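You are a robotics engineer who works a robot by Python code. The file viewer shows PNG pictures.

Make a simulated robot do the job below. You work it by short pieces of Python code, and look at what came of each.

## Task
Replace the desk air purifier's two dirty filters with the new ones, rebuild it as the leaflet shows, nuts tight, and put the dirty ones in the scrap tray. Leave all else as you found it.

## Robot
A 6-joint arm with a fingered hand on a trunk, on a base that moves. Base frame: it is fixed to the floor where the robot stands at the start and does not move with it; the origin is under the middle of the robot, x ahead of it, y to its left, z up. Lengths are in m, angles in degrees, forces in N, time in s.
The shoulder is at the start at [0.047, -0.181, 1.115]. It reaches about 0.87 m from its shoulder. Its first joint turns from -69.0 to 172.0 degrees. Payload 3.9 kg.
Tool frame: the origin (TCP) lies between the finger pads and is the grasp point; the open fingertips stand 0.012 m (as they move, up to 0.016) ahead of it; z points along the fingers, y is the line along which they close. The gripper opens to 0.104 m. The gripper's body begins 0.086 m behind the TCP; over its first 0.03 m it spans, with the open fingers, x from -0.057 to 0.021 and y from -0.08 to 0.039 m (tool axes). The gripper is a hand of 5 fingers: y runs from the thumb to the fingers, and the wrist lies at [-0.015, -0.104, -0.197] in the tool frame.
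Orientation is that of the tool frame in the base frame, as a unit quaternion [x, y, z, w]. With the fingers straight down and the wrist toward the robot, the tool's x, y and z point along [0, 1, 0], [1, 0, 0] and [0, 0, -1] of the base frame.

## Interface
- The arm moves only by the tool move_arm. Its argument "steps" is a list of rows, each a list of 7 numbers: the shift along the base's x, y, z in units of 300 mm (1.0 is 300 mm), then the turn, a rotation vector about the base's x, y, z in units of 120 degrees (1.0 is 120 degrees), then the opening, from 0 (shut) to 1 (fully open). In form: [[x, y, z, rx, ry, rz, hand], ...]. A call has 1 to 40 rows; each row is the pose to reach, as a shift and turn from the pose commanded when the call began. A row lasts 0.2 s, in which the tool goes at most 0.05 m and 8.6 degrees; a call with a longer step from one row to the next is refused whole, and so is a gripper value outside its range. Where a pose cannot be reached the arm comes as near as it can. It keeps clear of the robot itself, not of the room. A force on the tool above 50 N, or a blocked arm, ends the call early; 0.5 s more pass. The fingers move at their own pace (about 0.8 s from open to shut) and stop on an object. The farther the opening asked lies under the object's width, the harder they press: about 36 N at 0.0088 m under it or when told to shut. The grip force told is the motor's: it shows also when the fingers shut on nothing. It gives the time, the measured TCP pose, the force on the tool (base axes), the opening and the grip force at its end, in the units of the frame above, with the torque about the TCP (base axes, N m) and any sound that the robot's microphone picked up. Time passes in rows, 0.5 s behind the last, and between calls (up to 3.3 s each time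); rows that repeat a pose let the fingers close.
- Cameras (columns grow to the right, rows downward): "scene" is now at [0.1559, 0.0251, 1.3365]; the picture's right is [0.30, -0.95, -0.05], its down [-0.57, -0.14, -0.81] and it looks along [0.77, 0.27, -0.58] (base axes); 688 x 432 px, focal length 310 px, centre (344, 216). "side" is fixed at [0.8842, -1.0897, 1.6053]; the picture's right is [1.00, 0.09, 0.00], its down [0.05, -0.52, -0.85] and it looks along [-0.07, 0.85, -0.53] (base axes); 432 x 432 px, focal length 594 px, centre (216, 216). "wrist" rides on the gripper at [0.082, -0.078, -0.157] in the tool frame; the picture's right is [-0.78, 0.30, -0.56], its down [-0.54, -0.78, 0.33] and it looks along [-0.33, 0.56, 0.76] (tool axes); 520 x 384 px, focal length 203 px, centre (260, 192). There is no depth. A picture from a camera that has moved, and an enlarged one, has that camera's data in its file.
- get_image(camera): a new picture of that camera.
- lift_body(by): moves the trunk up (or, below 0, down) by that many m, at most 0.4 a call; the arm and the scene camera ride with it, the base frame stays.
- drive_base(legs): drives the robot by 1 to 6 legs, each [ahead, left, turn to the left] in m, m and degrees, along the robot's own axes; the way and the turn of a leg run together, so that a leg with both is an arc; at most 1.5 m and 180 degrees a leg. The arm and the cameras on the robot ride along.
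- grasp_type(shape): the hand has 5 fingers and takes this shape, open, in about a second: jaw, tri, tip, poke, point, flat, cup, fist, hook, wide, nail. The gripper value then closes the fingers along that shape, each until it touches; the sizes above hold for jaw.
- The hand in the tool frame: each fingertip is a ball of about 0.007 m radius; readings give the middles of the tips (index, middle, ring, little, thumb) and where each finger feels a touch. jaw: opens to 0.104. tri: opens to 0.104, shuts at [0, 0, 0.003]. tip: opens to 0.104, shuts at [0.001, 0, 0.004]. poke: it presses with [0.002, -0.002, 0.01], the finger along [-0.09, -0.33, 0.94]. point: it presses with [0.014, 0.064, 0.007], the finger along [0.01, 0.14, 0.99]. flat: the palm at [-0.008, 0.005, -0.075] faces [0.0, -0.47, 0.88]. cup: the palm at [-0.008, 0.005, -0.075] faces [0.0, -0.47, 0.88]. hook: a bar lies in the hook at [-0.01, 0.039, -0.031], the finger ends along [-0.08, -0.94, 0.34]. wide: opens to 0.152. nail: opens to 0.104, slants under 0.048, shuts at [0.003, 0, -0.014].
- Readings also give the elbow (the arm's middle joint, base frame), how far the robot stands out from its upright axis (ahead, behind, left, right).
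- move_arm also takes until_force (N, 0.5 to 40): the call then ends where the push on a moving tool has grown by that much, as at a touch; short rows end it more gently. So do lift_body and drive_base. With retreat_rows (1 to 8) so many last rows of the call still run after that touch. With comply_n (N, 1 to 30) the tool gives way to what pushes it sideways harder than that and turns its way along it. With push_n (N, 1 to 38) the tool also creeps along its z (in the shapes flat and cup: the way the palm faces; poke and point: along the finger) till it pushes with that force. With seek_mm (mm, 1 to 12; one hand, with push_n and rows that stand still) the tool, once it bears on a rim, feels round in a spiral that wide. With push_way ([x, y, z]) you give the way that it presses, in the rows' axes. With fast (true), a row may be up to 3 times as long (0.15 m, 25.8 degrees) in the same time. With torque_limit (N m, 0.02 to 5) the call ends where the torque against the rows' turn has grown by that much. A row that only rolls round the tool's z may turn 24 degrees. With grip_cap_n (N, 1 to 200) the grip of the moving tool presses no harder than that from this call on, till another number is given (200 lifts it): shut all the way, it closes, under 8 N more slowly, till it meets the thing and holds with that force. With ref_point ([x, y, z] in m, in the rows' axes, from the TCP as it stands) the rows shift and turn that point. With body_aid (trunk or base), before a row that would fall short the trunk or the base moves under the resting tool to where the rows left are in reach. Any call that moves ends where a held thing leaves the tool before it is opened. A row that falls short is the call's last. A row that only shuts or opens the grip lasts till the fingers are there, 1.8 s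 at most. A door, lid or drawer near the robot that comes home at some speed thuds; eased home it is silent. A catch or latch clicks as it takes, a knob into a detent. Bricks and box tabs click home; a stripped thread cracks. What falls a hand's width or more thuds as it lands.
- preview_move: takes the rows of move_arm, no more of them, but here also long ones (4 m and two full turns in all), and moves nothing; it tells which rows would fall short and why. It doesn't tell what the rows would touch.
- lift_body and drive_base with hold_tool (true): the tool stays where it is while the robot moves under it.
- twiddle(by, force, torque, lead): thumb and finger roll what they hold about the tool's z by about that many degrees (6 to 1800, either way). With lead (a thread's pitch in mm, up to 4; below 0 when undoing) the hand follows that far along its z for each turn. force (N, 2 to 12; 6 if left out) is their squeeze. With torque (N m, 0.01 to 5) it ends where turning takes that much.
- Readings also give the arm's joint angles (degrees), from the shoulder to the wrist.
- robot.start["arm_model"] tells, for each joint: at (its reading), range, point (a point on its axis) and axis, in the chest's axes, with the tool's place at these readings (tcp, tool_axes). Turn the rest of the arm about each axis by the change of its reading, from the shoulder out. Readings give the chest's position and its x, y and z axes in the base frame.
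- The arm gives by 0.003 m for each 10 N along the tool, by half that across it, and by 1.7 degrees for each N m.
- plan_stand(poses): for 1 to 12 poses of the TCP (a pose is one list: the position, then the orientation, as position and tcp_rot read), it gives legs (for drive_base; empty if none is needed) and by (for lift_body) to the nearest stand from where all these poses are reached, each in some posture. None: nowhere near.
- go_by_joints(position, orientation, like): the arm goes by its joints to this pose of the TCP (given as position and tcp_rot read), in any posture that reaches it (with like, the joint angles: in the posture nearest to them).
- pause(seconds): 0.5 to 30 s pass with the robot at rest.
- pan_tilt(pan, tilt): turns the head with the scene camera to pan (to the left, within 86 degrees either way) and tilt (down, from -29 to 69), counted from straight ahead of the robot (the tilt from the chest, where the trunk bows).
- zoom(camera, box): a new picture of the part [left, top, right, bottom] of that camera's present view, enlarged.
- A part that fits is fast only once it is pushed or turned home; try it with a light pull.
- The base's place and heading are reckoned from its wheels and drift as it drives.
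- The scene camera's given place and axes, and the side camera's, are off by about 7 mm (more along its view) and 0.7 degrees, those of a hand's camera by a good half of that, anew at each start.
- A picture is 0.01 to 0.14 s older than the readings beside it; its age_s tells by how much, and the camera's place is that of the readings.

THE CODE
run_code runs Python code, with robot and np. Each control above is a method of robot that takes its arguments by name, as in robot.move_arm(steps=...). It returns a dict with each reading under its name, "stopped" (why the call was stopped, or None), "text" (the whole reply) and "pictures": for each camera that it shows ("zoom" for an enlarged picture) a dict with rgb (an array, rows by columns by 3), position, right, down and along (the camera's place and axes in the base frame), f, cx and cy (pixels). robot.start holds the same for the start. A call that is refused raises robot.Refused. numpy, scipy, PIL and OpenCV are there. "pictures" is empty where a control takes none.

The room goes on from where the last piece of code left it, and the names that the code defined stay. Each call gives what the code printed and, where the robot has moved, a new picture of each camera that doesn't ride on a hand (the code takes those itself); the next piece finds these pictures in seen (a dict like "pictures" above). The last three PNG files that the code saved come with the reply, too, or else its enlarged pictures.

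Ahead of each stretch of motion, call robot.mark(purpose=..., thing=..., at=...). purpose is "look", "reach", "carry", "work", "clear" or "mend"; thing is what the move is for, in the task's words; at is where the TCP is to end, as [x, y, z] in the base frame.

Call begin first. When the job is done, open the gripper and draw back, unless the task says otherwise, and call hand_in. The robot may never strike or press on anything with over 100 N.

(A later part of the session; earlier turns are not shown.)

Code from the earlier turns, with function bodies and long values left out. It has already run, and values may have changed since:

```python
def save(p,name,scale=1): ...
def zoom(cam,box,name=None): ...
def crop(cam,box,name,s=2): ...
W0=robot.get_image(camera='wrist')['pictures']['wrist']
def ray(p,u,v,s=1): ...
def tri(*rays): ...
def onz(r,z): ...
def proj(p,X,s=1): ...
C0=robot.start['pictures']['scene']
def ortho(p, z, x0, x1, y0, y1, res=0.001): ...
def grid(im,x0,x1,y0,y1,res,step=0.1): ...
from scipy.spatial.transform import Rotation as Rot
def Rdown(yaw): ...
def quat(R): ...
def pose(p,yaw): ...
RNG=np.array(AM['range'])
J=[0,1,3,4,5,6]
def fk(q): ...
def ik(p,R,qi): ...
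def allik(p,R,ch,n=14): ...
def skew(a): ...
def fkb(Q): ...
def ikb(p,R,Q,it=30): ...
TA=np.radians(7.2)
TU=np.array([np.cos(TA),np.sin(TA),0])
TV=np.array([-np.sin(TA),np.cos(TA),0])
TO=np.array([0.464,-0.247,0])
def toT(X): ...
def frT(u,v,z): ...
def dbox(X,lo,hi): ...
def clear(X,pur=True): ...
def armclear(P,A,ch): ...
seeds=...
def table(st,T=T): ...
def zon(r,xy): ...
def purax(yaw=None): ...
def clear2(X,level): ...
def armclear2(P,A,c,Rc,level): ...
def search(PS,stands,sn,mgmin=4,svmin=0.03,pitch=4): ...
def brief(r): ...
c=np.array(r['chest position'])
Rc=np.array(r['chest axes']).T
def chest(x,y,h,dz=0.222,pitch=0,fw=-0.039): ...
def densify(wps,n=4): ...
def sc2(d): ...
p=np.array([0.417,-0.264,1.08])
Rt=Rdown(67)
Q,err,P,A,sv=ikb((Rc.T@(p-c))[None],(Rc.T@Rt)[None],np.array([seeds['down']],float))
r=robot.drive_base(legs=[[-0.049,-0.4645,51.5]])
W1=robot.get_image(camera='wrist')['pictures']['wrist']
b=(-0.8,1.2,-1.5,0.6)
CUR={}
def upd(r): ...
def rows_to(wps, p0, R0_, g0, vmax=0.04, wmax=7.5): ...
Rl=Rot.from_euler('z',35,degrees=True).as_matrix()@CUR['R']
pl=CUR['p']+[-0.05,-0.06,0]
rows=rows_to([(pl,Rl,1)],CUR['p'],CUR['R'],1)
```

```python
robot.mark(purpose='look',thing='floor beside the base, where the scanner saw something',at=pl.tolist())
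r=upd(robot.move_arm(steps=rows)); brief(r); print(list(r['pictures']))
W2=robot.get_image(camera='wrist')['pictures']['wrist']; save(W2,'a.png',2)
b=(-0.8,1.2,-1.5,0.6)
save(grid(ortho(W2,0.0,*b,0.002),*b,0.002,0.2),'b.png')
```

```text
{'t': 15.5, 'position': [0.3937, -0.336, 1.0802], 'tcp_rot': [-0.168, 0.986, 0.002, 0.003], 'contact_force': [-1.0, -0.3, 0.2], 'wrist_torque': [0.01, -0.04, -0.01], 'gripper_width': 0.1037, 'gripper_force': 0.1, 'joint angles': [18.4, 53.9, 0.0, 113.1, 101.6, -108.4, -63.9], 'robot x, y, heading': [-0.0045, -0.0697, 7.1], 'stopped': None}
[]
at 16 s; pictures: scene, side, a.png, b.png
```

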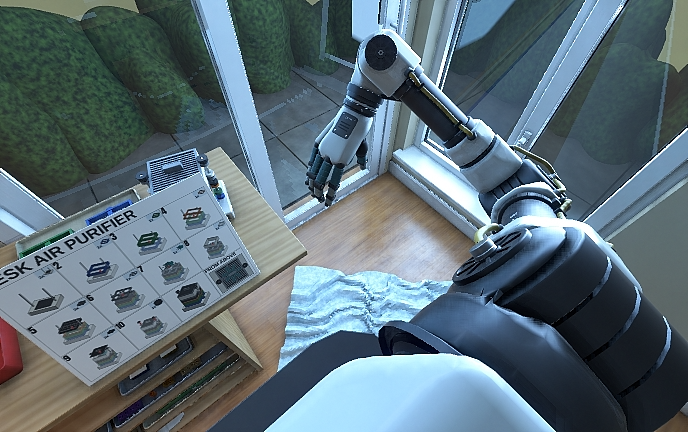

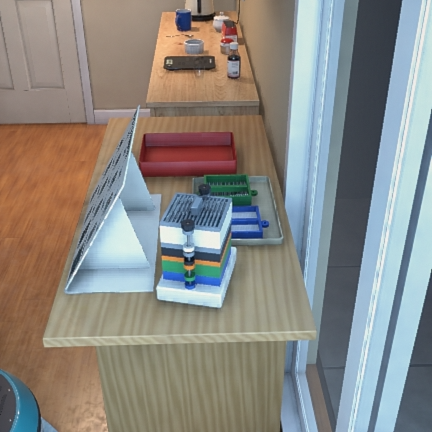

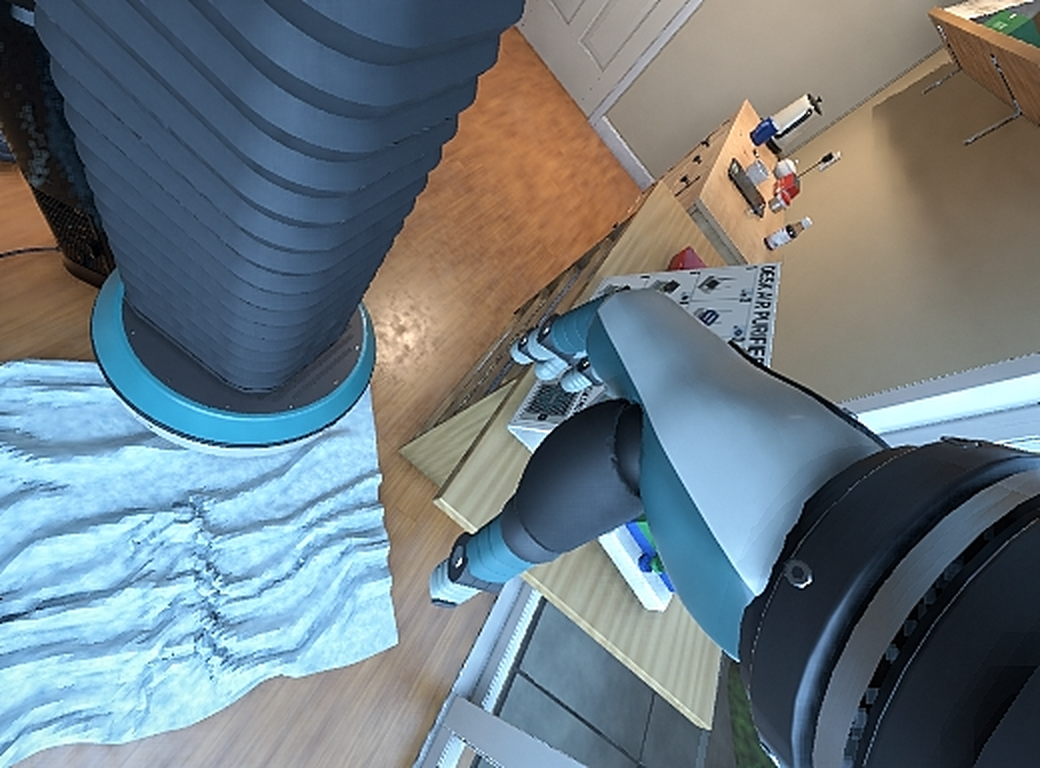

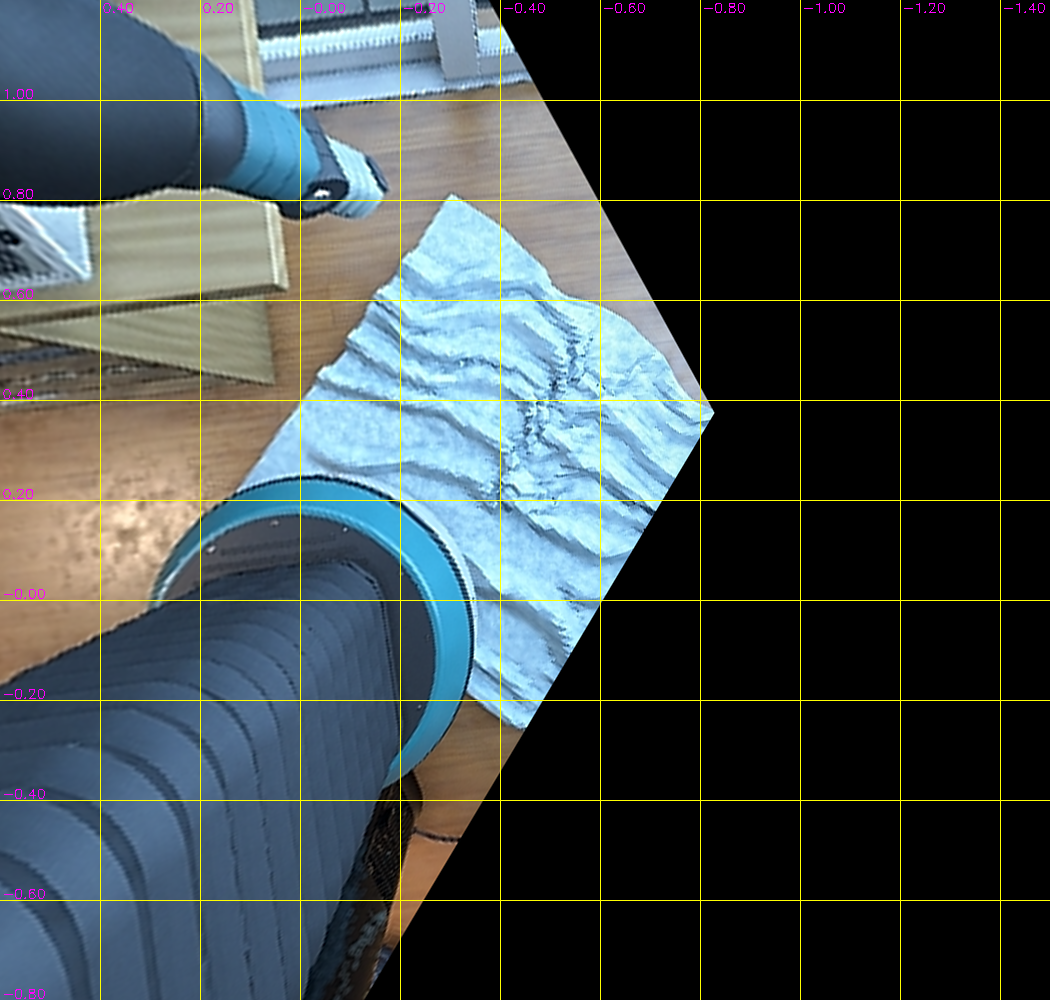

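```python
Zt=crop('wrist',[0,0,220,240],'a.png',2)
print('tower foot',onz(ray(W2,70,272,2),0),onz(ray(W2,100,290,2),0))
for z in (0.15,0.2,0.25): print(z,'bellows corner',onz(ray(W2,268,393,2),z),'rear',onz(ray(W2,124,300,2),z),'left',onz(ray(W2,360,310,2),z),'rim',onz(ray(W2,250,447,2),z))
# silhouette of the bellows at table height
for (u,v) in [(345,330),(385,255),(430,175),(470,100),(500,40)]:
    o_,d_=ray(W2,u,v,2); cxy=np.array([-0.0045,-0.0697]); t=(cxy-o_[:2])@d_[:2]/(d_[:2]@d_[:2]); X=o_+t*d_; print((u,v),X,np.linalg.norm(X[:2]-cxy))
for (u,v) in [(120,280),(95,215),(65,110),(45,40)]:
    o_,d_=ray(W2,u,v,2); t=(cxy-o_[:2])@d_[:2]/(d_[:2]@d_[:2]); X=o_+t*d_; print((u,v),X,np.linalg.norm(X[:2]-cxy))
for (u,v) in [(158,330),(130,230),(100,130),(75,30)]:
    o_,d_=ray(W1,u,v,2); t=(cxy-o_[:2])@d_[:2]/(d_[:2]@d_[:2]); X=o_+t*d_; print('W1',(u,v),X,np.linalg.norm(X[:2]-cxy))
```

```text
tower foot [-0.3997 -0.2432  0.    ] [-0.3368 -0.2247  0.    ]
0.15 bellows corner [ 0.1093 -0.1483  0.15  ] rear [-0.2171 -0.2311  0.15  ] left [0.0448 0.1896 0.15  ] rim [ 0.1903 -0.2545  0.15  ]
0.2 bellows corner [ 0.1201 -0.1616  0.2   ] rear [-0.1913 -0.2406  0.2   ] left [0.0585 0.1608 0.2   ] rim [ 0.1973 -0.2629  0.2   ]
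0.25 bellows corner [ 0.1309 -0.1749  0.25  ] rear [-0.1655 -0.2501  0.25  ] left [0.0723 0.1319 0.25  ] rim [ 0.2043 -0.2713  0.25  ]
(345, 330) [ 0.1295 -0.0037  0.3785] 0.14931914698800638
(385, 255) [ 0.1281 -0.004   0.6659] 0.1479713138368021
(430, 175) [ 0.1297 -0.0037  0.8529] 0.149589068521699
(470, 100) [ 0.1288 -0.0038  0.9672] 0.14865024199751722
(500, 40) [ 0.1266 -0.0042  1.0336] 0.1465131731416293
(120, 280) [-0.0825 -0.2769  0.4703] 0.22136312124670926
(95, 215) [-0.0823 -0.2792  0.6259] 0.22350207140718184
(65, 110) [-0.0828 -0.2737  0.7793] 0.21848828759750513
(45, 40) [-0.083  -0.2712  0.8484] 0.216237825724862
W1 (158, 330) [0.1362 0.0156 0.4012] 0.16450313346503084
W1 (130, 230) [0.136  0.0156 0.6735] 0.16430775497381492
W1 (100, 130) [0.1344 0.0153 0.8191] 0.16284627670693574
W1 (75, 30) [0.1364 0.0156 0.9118] 0.16468868559126126
at 16 s; pictures: a.png
```

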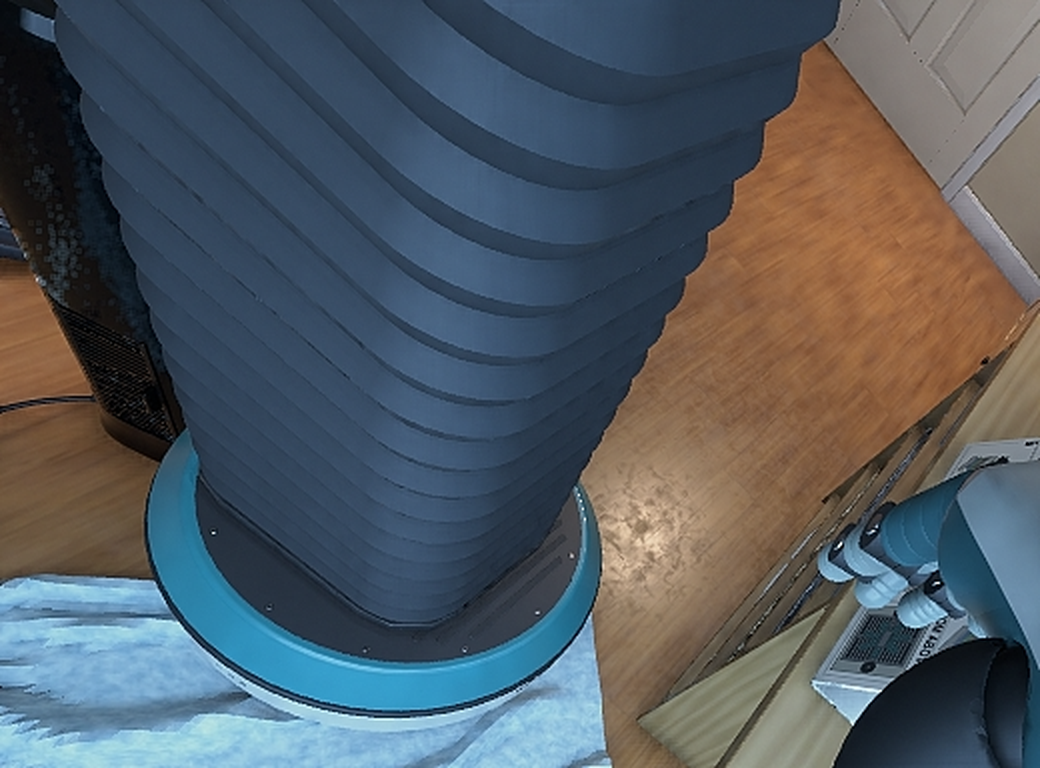

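```python
def arcleg(a,b):
    th=np.radians(b[2]-a[2]); d=np.array(b[:2])-np.array(a[:2])
    k=1 if abs(th)<1e-6 else 2*np.sin(th/2)/th
    ang=-(np.radians(a[2])+th/2)
    v=np.array([[np.cos(ang),-np.sin(ang)],[np.sin(ang),np.cos(ang)]])@d/k
    return [float(v[0]),float(v[1]),float(b[2]-a[2])]
a=list(CUR['r']['robot x, y, heading']); m=[0.14,-0.27,7.1]; S1=[0.58,-0.57,103]
legs=[arcleg(a,m),arcleg(m,S1)]; print(legs)
robot.mark(purpose='reach',thing='near nut of the purifier',at=[0.743,-0.104,0.967])
r=upd(robot.drive_base(legs=legs)); print(r['text'])
```

```text
[[0.11863458923333244, -0.2166245005474646, 0.0], [0.006946226799817185, -0.6001476273539869, 95.9]]
t: 25.6
position: [0.8394, -0.1753, 1.0789]
tcp_rot: [0.813, -0.582, -0.002, 0.002]
contact_force: [-0.1, 0.1, -0.4]
wrist_torque: [-0.02, -0.01, 0.0]
gripper_width: 0.1037
gripper_force: 0.0
shape: jaw
fingertips: [[0.0053, 0.0573, 0.0028], [-0.011, 0.059, 0.0036], [-0.0278, 0.0595, 0.0], [-0.0431, 0.0564, -0.0193], [0.0002, -0.059, 0.0025]]
joint angles: [18.7, 53.6, 0.0, 112.8, 101.6, -108.8, -63.5]
elbow: [0.999, -0.4182, 1.1671]
trunk travel left (down, up): [-0.448, 0.009]
robot x, y, heading: [0.569, -0.5729, 96.7]
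stands out: [0.447, 0.306, 0.284, 0.529]
chest position: [0.5772, -0.5992, 1.3447]
chest axes: [[-0.1209, 0.9927, -0.0009], [-0.9927, -0.1209, 0.0036], [0.0035, 0.0013, 1.0]]
head pan, tilt: [-40.1, 55.1]
stops so far: 2
stopped in leg 2: the robot was blocked (the scanner: something stands in an arm's way); the commanded pose is now the measured one
at 26 s; pictures: scene, side
```

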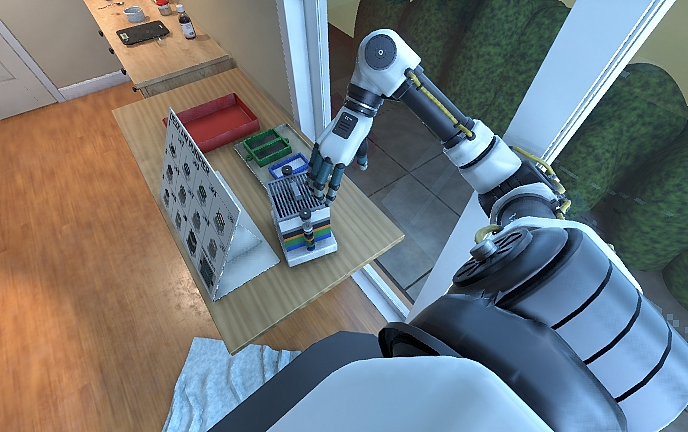

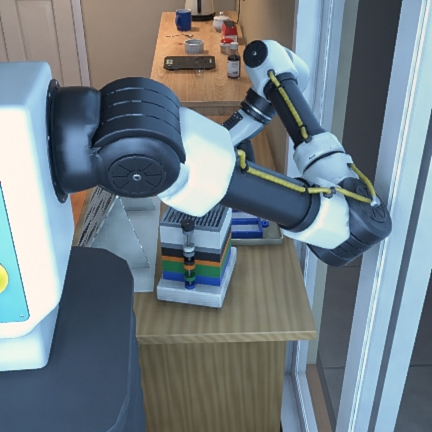

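```python
C4=seen['scene']; S4=seen['side']
Z7=crop('scene',[235,150,385,275],'a.png',2)
W3=robot.get_image(camera='wrist')['pictures']['wrist']; save(W3,'b.png',2)
Z8=crop('scene',[215,105,335,195],'c.png',2)
```

```text
at 26 s; pictures: a.png, b.png, c.png
```

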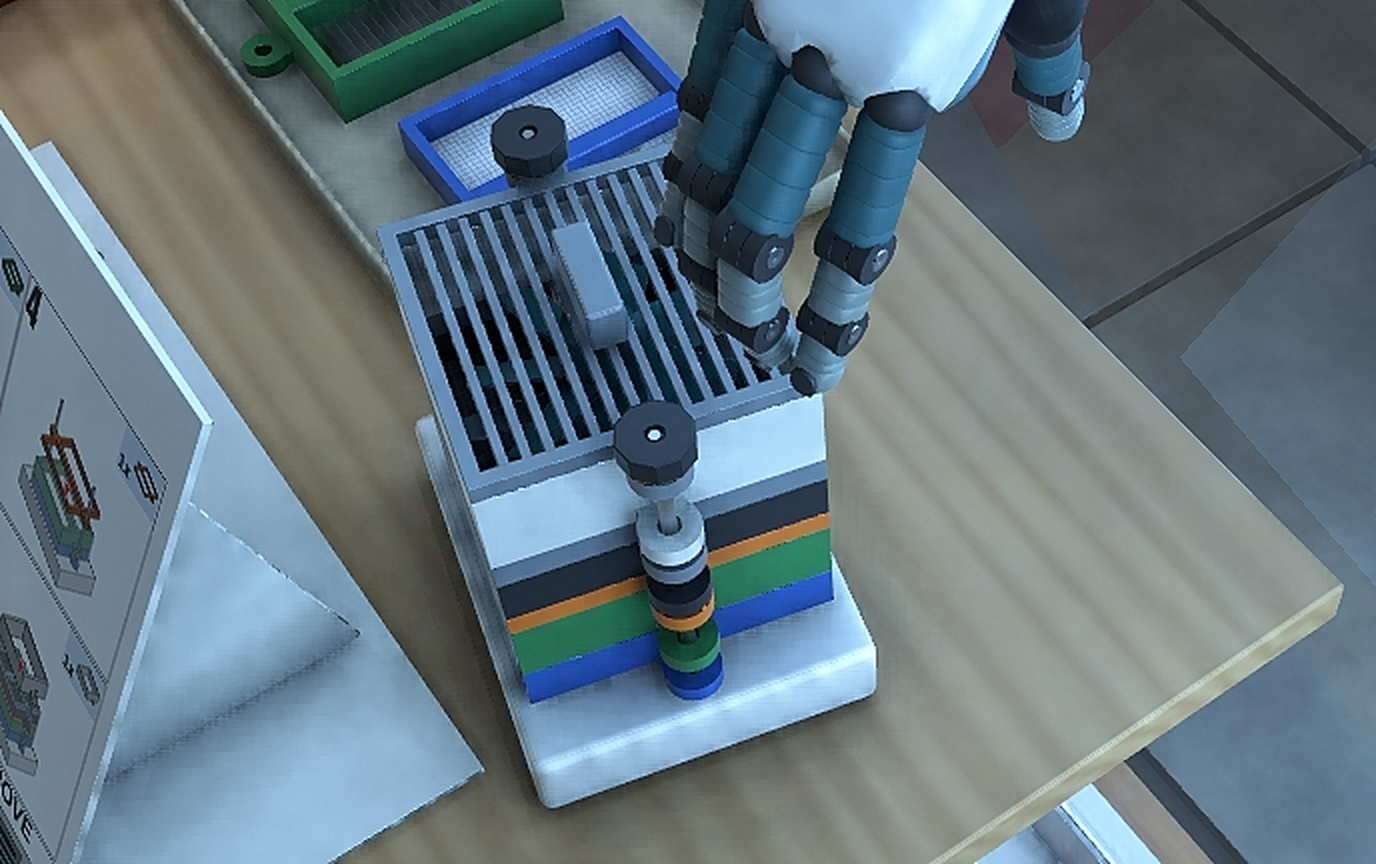

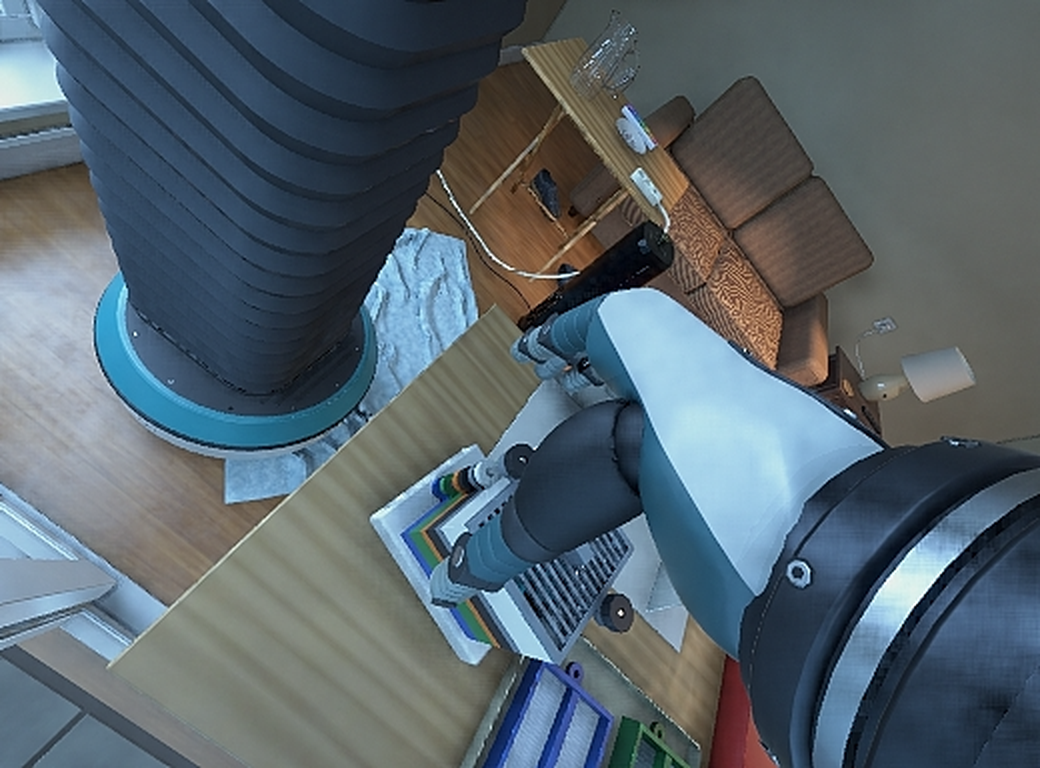

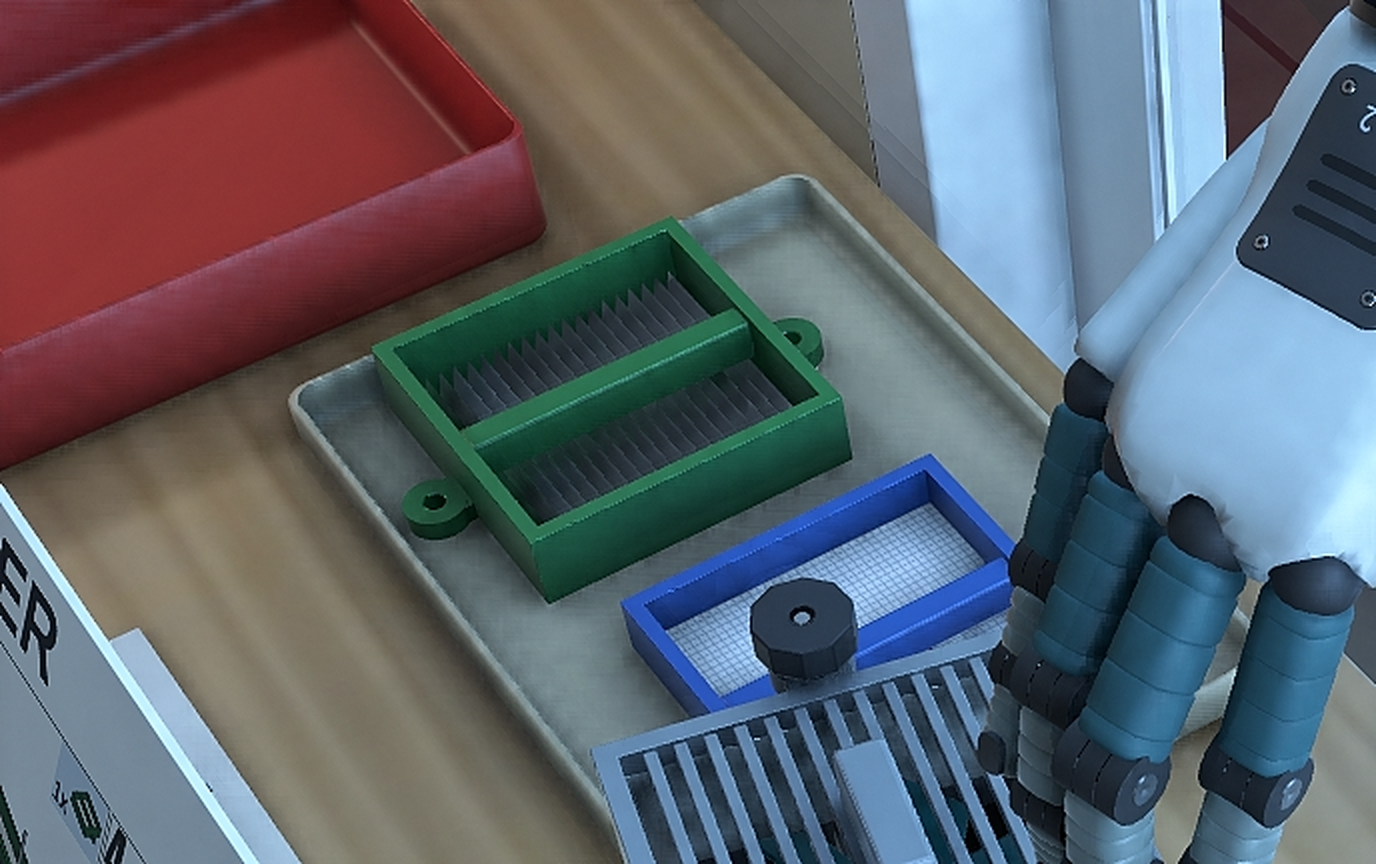

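```python
r3=CUR['r']
Z9=crop('wrist',[175,205,345,340],'a.png',2)
Z10=crop('wrist',[225,290,365,384],'b.png',2)
Z11=crop('scene',[380,0,688,330],'c.png',2)
print({a:b for a,b in W3.items() if a!='rgb'})
```

```text
{'position': array([ 0.9418, -0.2281,  1.2354]), 'right': array([-0.5263,  0.64  ,  0.5598]), 'down': array([ 0.5622,  0.7559, -0.3355]), 'along': array([-0.6379,  0.1382, -0.7576]), 'f': 203.1, 'cx': 260.0, 'cy': 192.0, 'age_s': 0.128}
at 26 s; pictures: a.png, b.png, c.png
```

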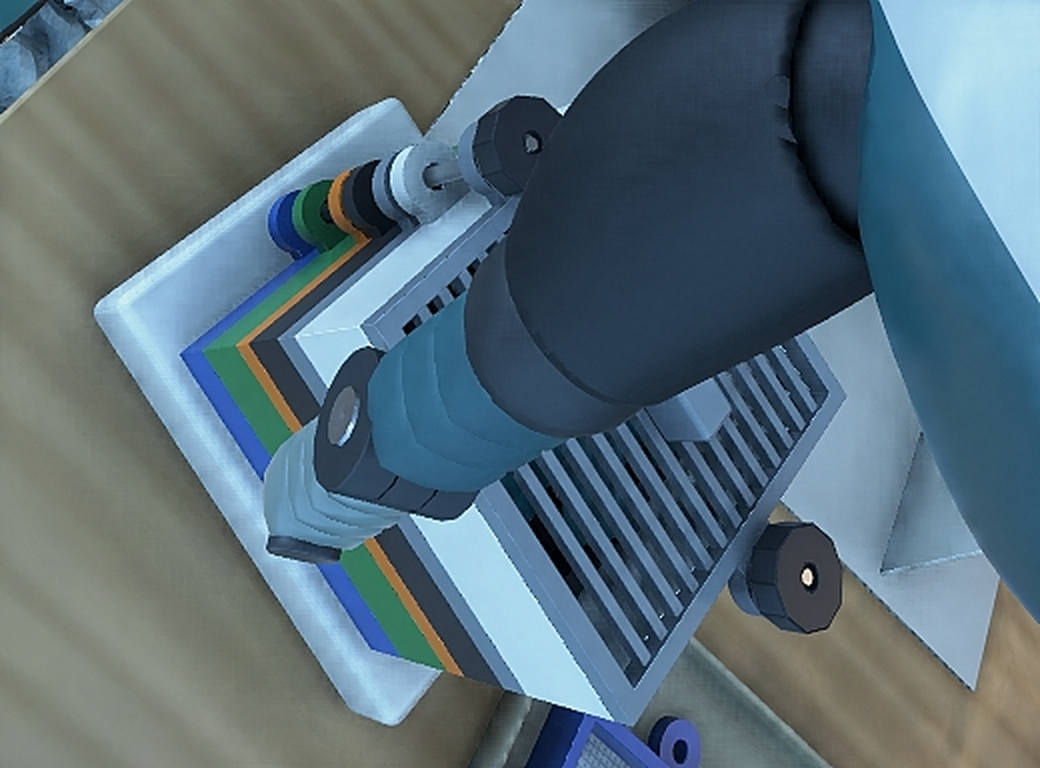

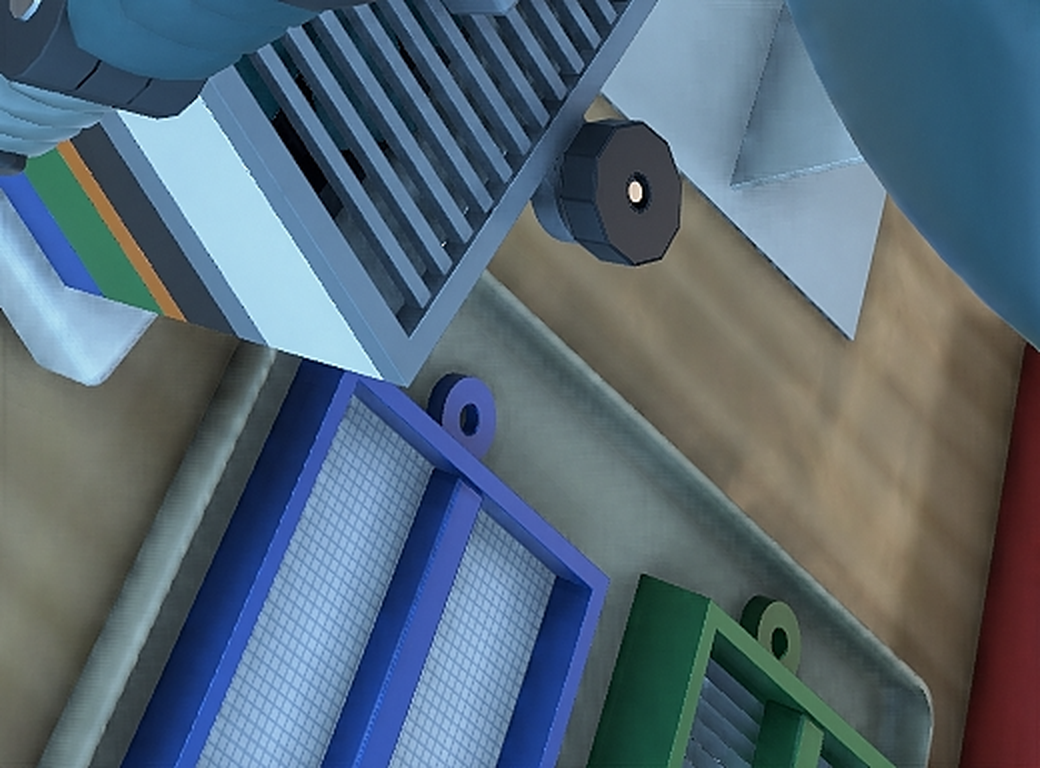

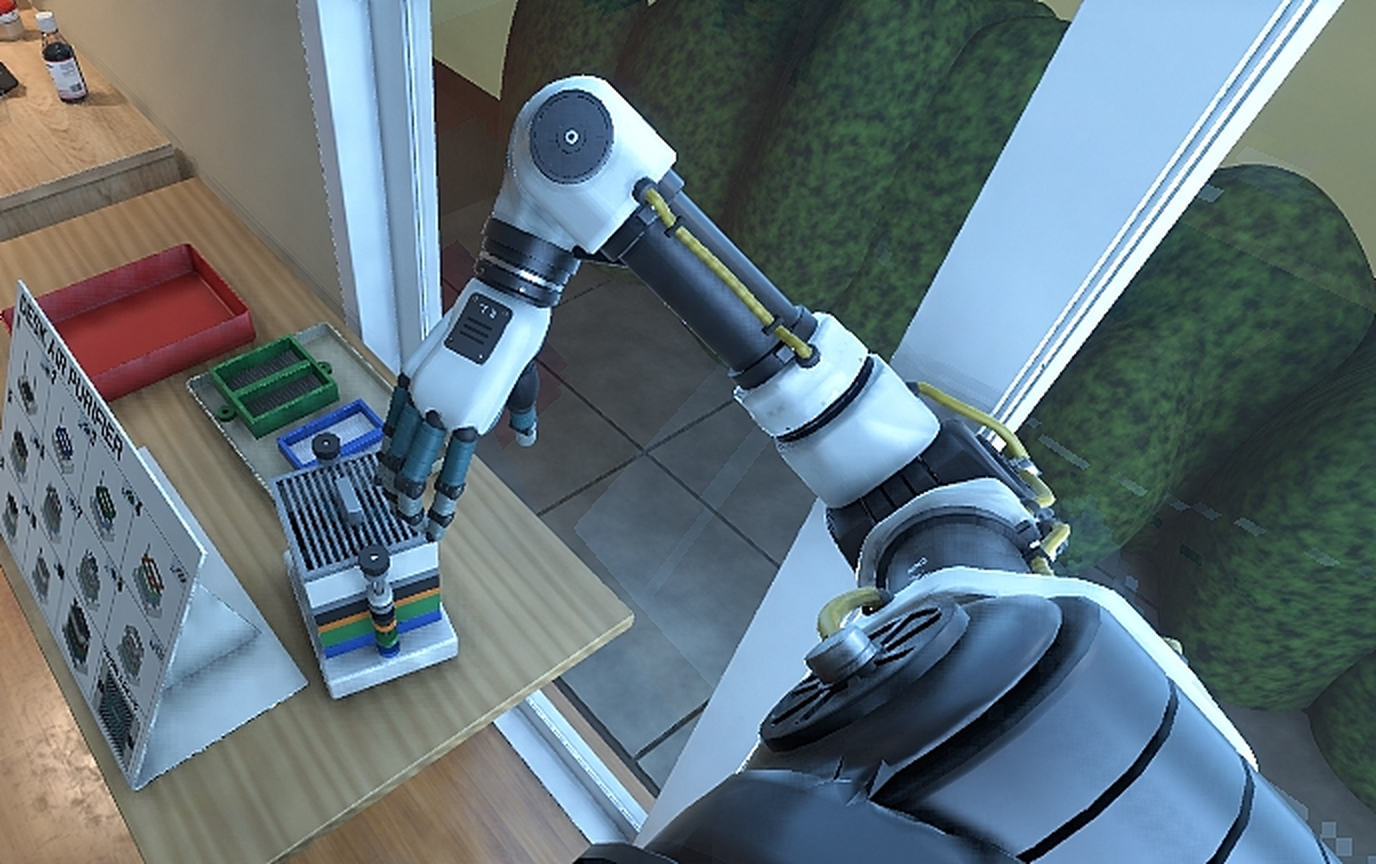

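```python
pts={'nearnut':[(Z7,655,434),(Z9,533,143)],'farnut':[(Z7,529,133),(Z9,809,577)],'gFL':[(Z7,377,229),(Z9,846,397)],
'blueFL':[(Z8,621,604),(Z10,609,579)],'greenNL':[(Z8,534,543),(Z10,708,599)],'greenEar':[(Z8,435,501),(Z10,779,641)],
'blueNRbot':[(Z7,834,599),(Z9,180,355)],'tabNB':[(Z7,1342,587),(W3,107,662)],'leafbaseF':[(Z8,140,629),(Z10,851,340)]}
for k,v in pts.items(): print(k,*tri(*[ray(p,u,w,2) for p,u,w in v]))
print('tabNF',tri(ray(C4,229,351),ray(W3,497,305,2)))
print('leaflet top near',onz(ray(Z7,213,424,2),1.04))
# door post: vertical edges seen by head (Z11) and by earlier head views
def vline(p,a,b,s=1):
    o,d1=ray(p,*a,s); _,d2=ray(p,*b,s); n=np.cross(d1,d2); n=n[:2]/np.linalg.norm(n[:2]); return n,n@o[:2]
def inter(*L): return np.linalg.lstsq(np.array([l[0] for l in L]),np.array([l[1] for l in L]),rcond=None)[0]
print('post near-window-left edge',inter(vline(Z11,(1075,5),(645,840),2),vline(C0,(625,5),(521,250))))
print('post floor',onz(ray(W3,115,580,2),0.0),onz(ray(W3,108,592,2),0.0), onz(ray(W0,330,350,2),0),onz(ray(W0,352,360,2),0))
```

```text
nearnut [ 0.7644 -0.1319  0.9691] [0.0023, 0.0023]
farnut [0.7912 0.0131 0.9675] [0.0006, 0.0006]
gFL [0.7283 0.0129 0.9541] [0.0011, 0.0011]
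blueFL [0.7953 0.2162 0.7923] [0.0001, 0.0001]
greenNL [0.78   0.2478 0.8029] [0.0001, 0.0001]
greenEar [0.7638 0.3084 0.7816] [0.0002, 0.0002]
blueNRbot [ 0.8276 -0.1308  0.8058] [0.003, 0.003]
tabNB [ 1.0222 -0.2232  0.7691] [0.0053, 0.0053]
leafbaseF [0.6543 0.3142 0.7731] [0.0012, 0.0012]
tabNF (array([ 0.4812, -0.2507,  0.7765]), [0.0074, 0.0074])
leaflet top near [ 0.6417 -0.1051  1.04  ]
post near-window-left edge [ 1.0909 -0.3028]
post floor [ 1.074  -0.3411  0.    ] [ 1.0935 -0.3303  0.    ] [ 1.0551 -0.2785  0.    ] [ 1.0646 -0.3457  0.    ]
at 26 s; pictures: none, as the robot has not moved
```

```python
def set_table(o,ang):
    global TA,TU,TV,TO
    TA=np.radians(ang); TU=np.array([np.cos(TA),np.sin(TA),0]); TV=np.array([-np.sin(TA),np.cos(TA),0]); TO=np.array([o[0],o[1],0.])
set_table((0.484,-0.255),3.6)
PC=np.array([0.778,-0.0594,0]); PYAW=-10.5; pu,pv=purax()
print(toT(PC),toT(np.array([[0.7953,0.2162,0],[0.78,0.2478,0],[0.6543,0.3142,0],[1.0222,-0.2232,0]])))
def clear2(X,level):
    Xt=toT(X); pu,pv=purax()
    d=dbox(Xt,[0,0,0.745],[0.55,1.1,0.785])
    d=np.minimum(d,0.625-Xt[...,0])
    d=np.minimum(d,dbox(Xt,[0.578,-0.185,0],[0.7,-0.095,2.5]))
    d=np.minimum(d,dbox(Xt,[0.565,0.55,0],[0.7,2,2.5]))
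    d=np.minimum(d,dbox(Xt,[0.0,0.138,0.77],[0.175,0.57,1.045]))
    Xp=np.stack([(X-PC)@pu,(X-PC)@pv,X[...,2]],-1)
    d=np.minimum(d,dbox(Xp,[-.063,-.063,0.77],[.063,.063,level]))
    for s in (-1,1): d=np.minimum(d,dbox(Xp,[-.004,s*.075-.004,0.77],[.004,s*.075+.004,0.97]))
    return d
def armclear2(P,A,c,Rc,level):
    Pw=np.einsum('nij,nkj->nki',Rc,P)+c[:,None]; Aw=np.einsum('nij,nkj->nki',Rc,A)
    w5=Pw[:,4]+Aw[:,4]*0.205; el=Pw[:,4]-Aw[:,4]*0.1
    segs=[(Pw[:,1],Pw[:,3],0.055),(Pw[:,3],Pw[:,3],0.082),(el,Pw[:,4],0.055),(el,w5,0.04),(w5,Pw[:,5],0.045),(Pw[:,5],Pw[:,6],0.04)]
    out=np.full(len(P),9.)
    for a,b,r_ in segs:
        for s in np.linspace(0,1,9): out=np.minimum(out,clear2(a+(b-a)*s,level)-r_)
    return out,Pw[:,3],w5
def check(poses,level=0.80,r=None,verbose=True,seed=None):
    r=r or CUR['r']; c=np.array(r['chest position']); Rc=np.array(r['chest axes']).T
    q=np.array(r['joint angles'] if seed is None else seed,float)[None]; out=[]
    for p,Rt in poses:
        Rt=Rdown(Rt) if np.isscalar(Rt) else Rt
        q,err,P,A,sv=ikb((Rc.T@(np.array(p)-c))[None],(Rc.T@Rt)[None],q,it=14)
        cl,el,w5=armclear2(P,A,c[None],Rc[None],level); mg=np.minimum(q-RNG[:,0],RNG[:,1]-q)[:,J].min(1)
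        out.append((err[0],cl[0],mg[0],sv[0]))
        if verbose: print(toT(p).round(3),q[0].round(0),'elT',toT(el[0]).round(2),'err %.3f cl %.3f mg %.0f sv %.3f'%out[-1])
    o=np.array(out); return o[:,0].max(),o[:,1].min(),o[:,2].min(),o[:,3].min()
YP=PYAW+180; YT=93.6
P0=(PC+[0,0,1.0],YP)
paths={'now':[(CUR['p'],198.8),(PC-0.075*pv+[0,0,1.03],YP)],'up':[(PC+[0,0,0.825],YP),P0],
 'A':[P0,(frT(0.44,0.19,0.99),132),(frT(0.485,0.15,0.88),99),(frT(0.47,0.075,0.85),YT),(frT(0.47,0.075,0.80),YT)],
 'B':[P0,(frT(0.44,0.19,0.99),132),(frT(0.485,0.23,0.88),97),(frT(0.485,0.235,0.782),YT)],
 'C':[P0,(frT(0.28,0.04,0.99),YP),(frT(0.2,0.035,0.88),YP),(frT(0.13,0.04,0.795),YP)]}
for k,w in paths.items():
    print(k); check(densify(w,2))
```

```text
[0.3057 0.1768 0.    ] [[ 0.3403  0.4507  0.    ]
 [ 0.327   0.4832  0.    ]
 [ 0.2057  0.5574  0.    ]
 [ 0.5391 -0.0021  0.    ]]
now
[0.36  0.057 1.079] [  19.   53.    0.  112.  101. -109.  -64.] elT [ 0.5  -0.19  1.17] err 0.000 cl -0.008 mg 6 sv 0.066
[0.324 0.081 1.054] [  17.   45.    0.  115.   89. -103.  -52.] elT [ 0.48 -0.19  1.13] err 0.000 cl 0.021 mg 12 sv 0.070
[0.287 0.104 1.03 ] [  15.   34.    0.  117.   72. -101.  -42.] elT [ 0.43 -0.19  1.09] err 0.000 cl 0.071 mg 14 sv 0.076
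up
[0.306 0.177 0.825] [ 25.  17.   0.  67.  52. -86. -79.] elT [ 0.34 -0.14  1.07] err 0.000 cl 0.048 mg 29 sv 0.082
[0.306 0.177 0.912] [ 24.  21.   0.  84.  56. -96. -67.] elT [ 0.36 -0.14  1.07] err 0.000 cl 0.090 mg 19 sv 0.101
[0.306 0.177 1.   ] [  27.   25.    0.   95.   62. -104.  -56.] elT [ 0.38 -0.13  1.09] err 0.000 cl 0.119 mg 11 sv 0.099
A
[0.306 0.177 1.   ] [  27.   25.    0.   95.   62. -104.  -56.] elT [ 0.38 -0.13  1.09] err 0.000 cl 0.119 mg 11 sv 0.099
[0.373 0.183 0.995] [ 22.  36.   0.  95.  65. -90. -44.] elT [ 0.43 -0.16  1.11] err 0.000 cl 0.065 mg 25 sv 0.091
[0.44 0.19 0.99] [ 17.  44.   0.  93.  64. -78. -31.] elT [ 0.47 -0.19  1.13] err 0.000 cl 0.028 mg 37 sv 0.082
[0.462 0.17  0.935] [  6.  44.   0.  95.  54. -64. -16.] elT [ 0.47 -0.23  1.11] err 0.000 cl 0.034 mg 49 sv 0.088
[0.485 0.15  0.88 ] [ -1.  40.   0.  93.  40. -55.  -0.] elT [ 0.46 -0.26  1.09] err 0.000 cl 0.053 mg 51 sv 0.096
[0.477 0.112 0.865] [-10.  42.   0.  99.  36. -50.   9.] elT [ 0.47 -0.3   1.1 ] err 0.000 cl 0.055 mg 45 sv 0.094
[0.47  0.075 0.85 ] [-19.  42.   0. 103.  30. -46.  17.] elT [ 0.47 -0.34  1.1 ] err 0.000 cl 0.068 mg 41 sv 0.092
[0.47  0.075 0.825] [-17.  38.   0.  99.  29. -44.  13.] elT [ 0.45 -0.33  1.09] err 0.000 cl 0.069 mg 45 sv 0.090
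[0.47  0.075 0.8  ] [-15.  35.   0.  94.  29. -42.   8.] elT [ 0.44 -0.33  1.07] err 0.000 cl 0.069 mg 50 sv 0.087
B
[0.306 0.177 1.   ] [  27.   25.    0.   95.   62. -104.  -56.] elT [ 0.38 -0.13  1.09] err 0.000 cl 0.119 mg 11 sv 0.099
[0.373 0.183 0.995] [ 22.  36.   0.  95.  65. -90. -44.] elT [ 0.43 -0.16  1.11] err 0.000 cl 0.065 mg 25 sv 0.091
[0.44 0.19 0.99] [ 17.  44.   0.  93.  64. -78. -31.] elT [ 0.47 -0.19  1.13] err 0.000 cl 0.028 mg 37 sv 0.082
[0.462 0.21  0.935] [ 16.  37.   0.  86.  49. -68. -21.] elT [ 0.44 -0.19  1.1 ] err 0.000 cl 0.056 mg 47 sv 0.095
[0.485 0.23  0.88 ] [ 19.  30.   0.  74.  34. -58. -10.] elT [ 0.41 -0.17  1.08] err 0.000 cl 0.074 mg 53 sv 0.093
[0.485 0.232 0.831] [ 21.  27.   0.  63.  33. -51. -13.] elT [ 0.39 -0.16  1.08] err 0.000 cl 0.077 mg 50 sv 0.081
[0.485 0.235 0.782] [ 26.  23.   0.  48.  33. -41. -19.] elT [ 0.37 -0.13  1.09] err 0.000 cl 0.080 mg 46 sv 0.058
C
[0.306 0.177 1.   ] [  27.   25.    0.   95.   62. -104.  -56.] elT [ 0.38 -0.13  1.09] err 0.000 cl 0.119 mg 11 sv 0.099
[0.293 0.108 0.995] [ 13.  32.   0. 113.  69. -99. -47.] elT [ 0.41 -0.2   1.08] err 0.000 cl 0.082 mg 16 sv 0.083
[0.28 0.04 0.99] [ -1.  41.   0. 127.  73. -89. -40.] elT [ 0.46 -0.26  1.1 ] err 0.000 cl 0.057 mg 17 sv 0.059
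[0.24  0.038 0.935] [ -2.  22.   0. 123.  56. -97. -49.] elT [ 0.37 -0.27  1.04] err 0.000 cl 0.097 mg 18 sv 0.074
[0.2   0.035 0.88 ] [ -3.   7.   0. 116.  42. -97. -60.] elT [ 0.29 -0.28  1.02] err 0.000 cl 0.054 mg 18 sv 0.088
[0.165 0.037 0.838] [ -2.  -2.   0. 108.  33. -93. -67.] elT [ 0.24 -0.28  1.01] err 0.000 cl 0.043 mg 21 sv 0.101
[0.13  0.04  0.795] [ -1.  -8.   0.  99.  28. -86. -73.] elT [ 0.2  -0.28  1.02] err 0.000 cl 0.044 mg 15 sv 0.114
at 26 s; pictures: none, as the robot has not moved
```

```python
CMD={'p':CUR['p'].copy(),'R':CUR['R'].copy(),'g':1.0}
LOG=[]
def after(r,p=None,R=None,g=None):
    upd(r)
    if r.get('stopped') or 'commanded pose is now' in r['text'] or p is None:
        CMD['p']=CUR['p'].copy(); CMD['R']=CUR['R'].copy()
    else:
        CMD['p']=np.array(p,float); CMD['R']=R.copy()
    if g is not None: CMD['g']=g
    return r
def extra(r):
    skip=('t:','position','tcp_rot','contact_force','wrist_torque','gripper_','shape','joint angles','elbow','trunk','robot x','stands','chest','head pan','stops so far')
    return [l for l in r['text'].split('\n') if not l.startswith(skip)]
def yawof(R): return np.degrees(np.arctan2(R[1,1],R[0,1]))%360
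def show(r):
    R=Rot.from_quat(r['tcp_rot']).as_matrix()
    print('t',r['t'],'p',np.array(r['position']),'yaw %.1f'%yawof(R),'z-axis',R[:,2].round(3),'F',r['contact_force'],'T',r['wrist_torque'],'w',r['gripper_width'],'gf',r['gripper_force'],'q',r['joint angles'])
    for l in extra(r): print('   ',l)
def move(wps,vmax=0.04,wmax=7.5,hold=0,quiet=False,**kw):
    W=[]; Rl=CMD['R']; gl=CMD['g']
    for w in wps:
        p,R,g=(list(w)+[None,None])[:3]
        R=Rl if R is None else (Rdown(R) if np.isscalar(R) else R); g=gl if g is None else g
        W.append((np.array(p,float),R,g)); Rl,gl=R,g
    rows=rows_to(W,CMD['p'],CMD['R'],CMD['g'],vmax,wmax); rows+= [rows[-1]]*hold
    r=robot.move_arm(steps=rows,**kw); after(r,*W[-1])
    if not quiet: show(r)
    return r
def shape(s):
    r=robot.grasp_type(shape=s); upd(r); CMD['g']=1.0; show(r); return r
def wpic(box=None,name=None,s=2,cam='wrist'):
    if box is None: p=robot.get_image(camera=cam)['pictures'][cam]
    else: p=zoom(cam,box)
    p['tcp']=CUR['p'].copy(); p['R']=CUR['R'].copy(); p['cam']=cam
    if name: save(p,name,s)
    return p
for p_,c_ in ((Z9,'wrist'),(Z10,'wrist'),(W3,'wrist'),(Z7,'scene'),(Z8,'scene'),(Z11,'scene'),(C4,'scene')): p_['tcp']=CUR['p'].copy(); p_['R']=CUR['R'].copy(); p_['cam']=c_
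N1=np.array([0.7644,-0.1319,0.969]); N2=np.array([0.7912,0.0131,0.968])
robot.mark(purpose='reach',thing='near nut',at=[0.7644,-0.1319,0.96])
shape('tip')
r=move([(N1+[0,0,0.04],YP,0.48)],vmax=0.03,wmax=6)
Wa=wpic(None,'a.png'); Wb=wpic([170,150,330,270],'b.png'); Ha=wpic([250,150,370,250],'c.png',cam='scene')
```

```text
t 26.5 p [ 0.8395 -0.1753  1.0789] yaw 198.7 z-axis [-0.004  0.001 -1.   ] F [0.2, -0.1, 0.9] T [-0.01, -0.01, 0.05] w 0.0979 gf 0.0 q [18.7, 53.6, 0.0, 112.8, 101.6, -108.8, -63.5]
    fingertips: [[0.0005, 0.0579, 0.002], [-0.009, -0.0044, -0.0456], [-0.0249, -0.0066, -0.0503], [-0.0367, -0.0093, -0.0558], [0.0002, -0.059, 0.0025]]
t 28.1 p [ 0.7643 -0.1314  1.0106] yaw 169.5 z-axis [-0.002 -0.001 -1.   ] F [-1.0, 1.1, -0.3] T [-0.07, -0.01, 0.0] w 0.0539 gf 10.0 q [13.7, 32.5, 0.0, 115.8, 69.9, -100.3, -43.9]
    fingertips: [[-0.0004, 0.0322, 0.0043], [-0.0096, -0.0025, -0.047], [-0.0252, -0.0072, -0.0546], [-0.0363, -0.0081, -0.062], [-0.0001, -0.0345, 0.0028]]
    joints allow a turn about the tool's z of: [80.0, -20.0]
at 28 s; pictures: scene, side, a.png, b.png, c.png
```

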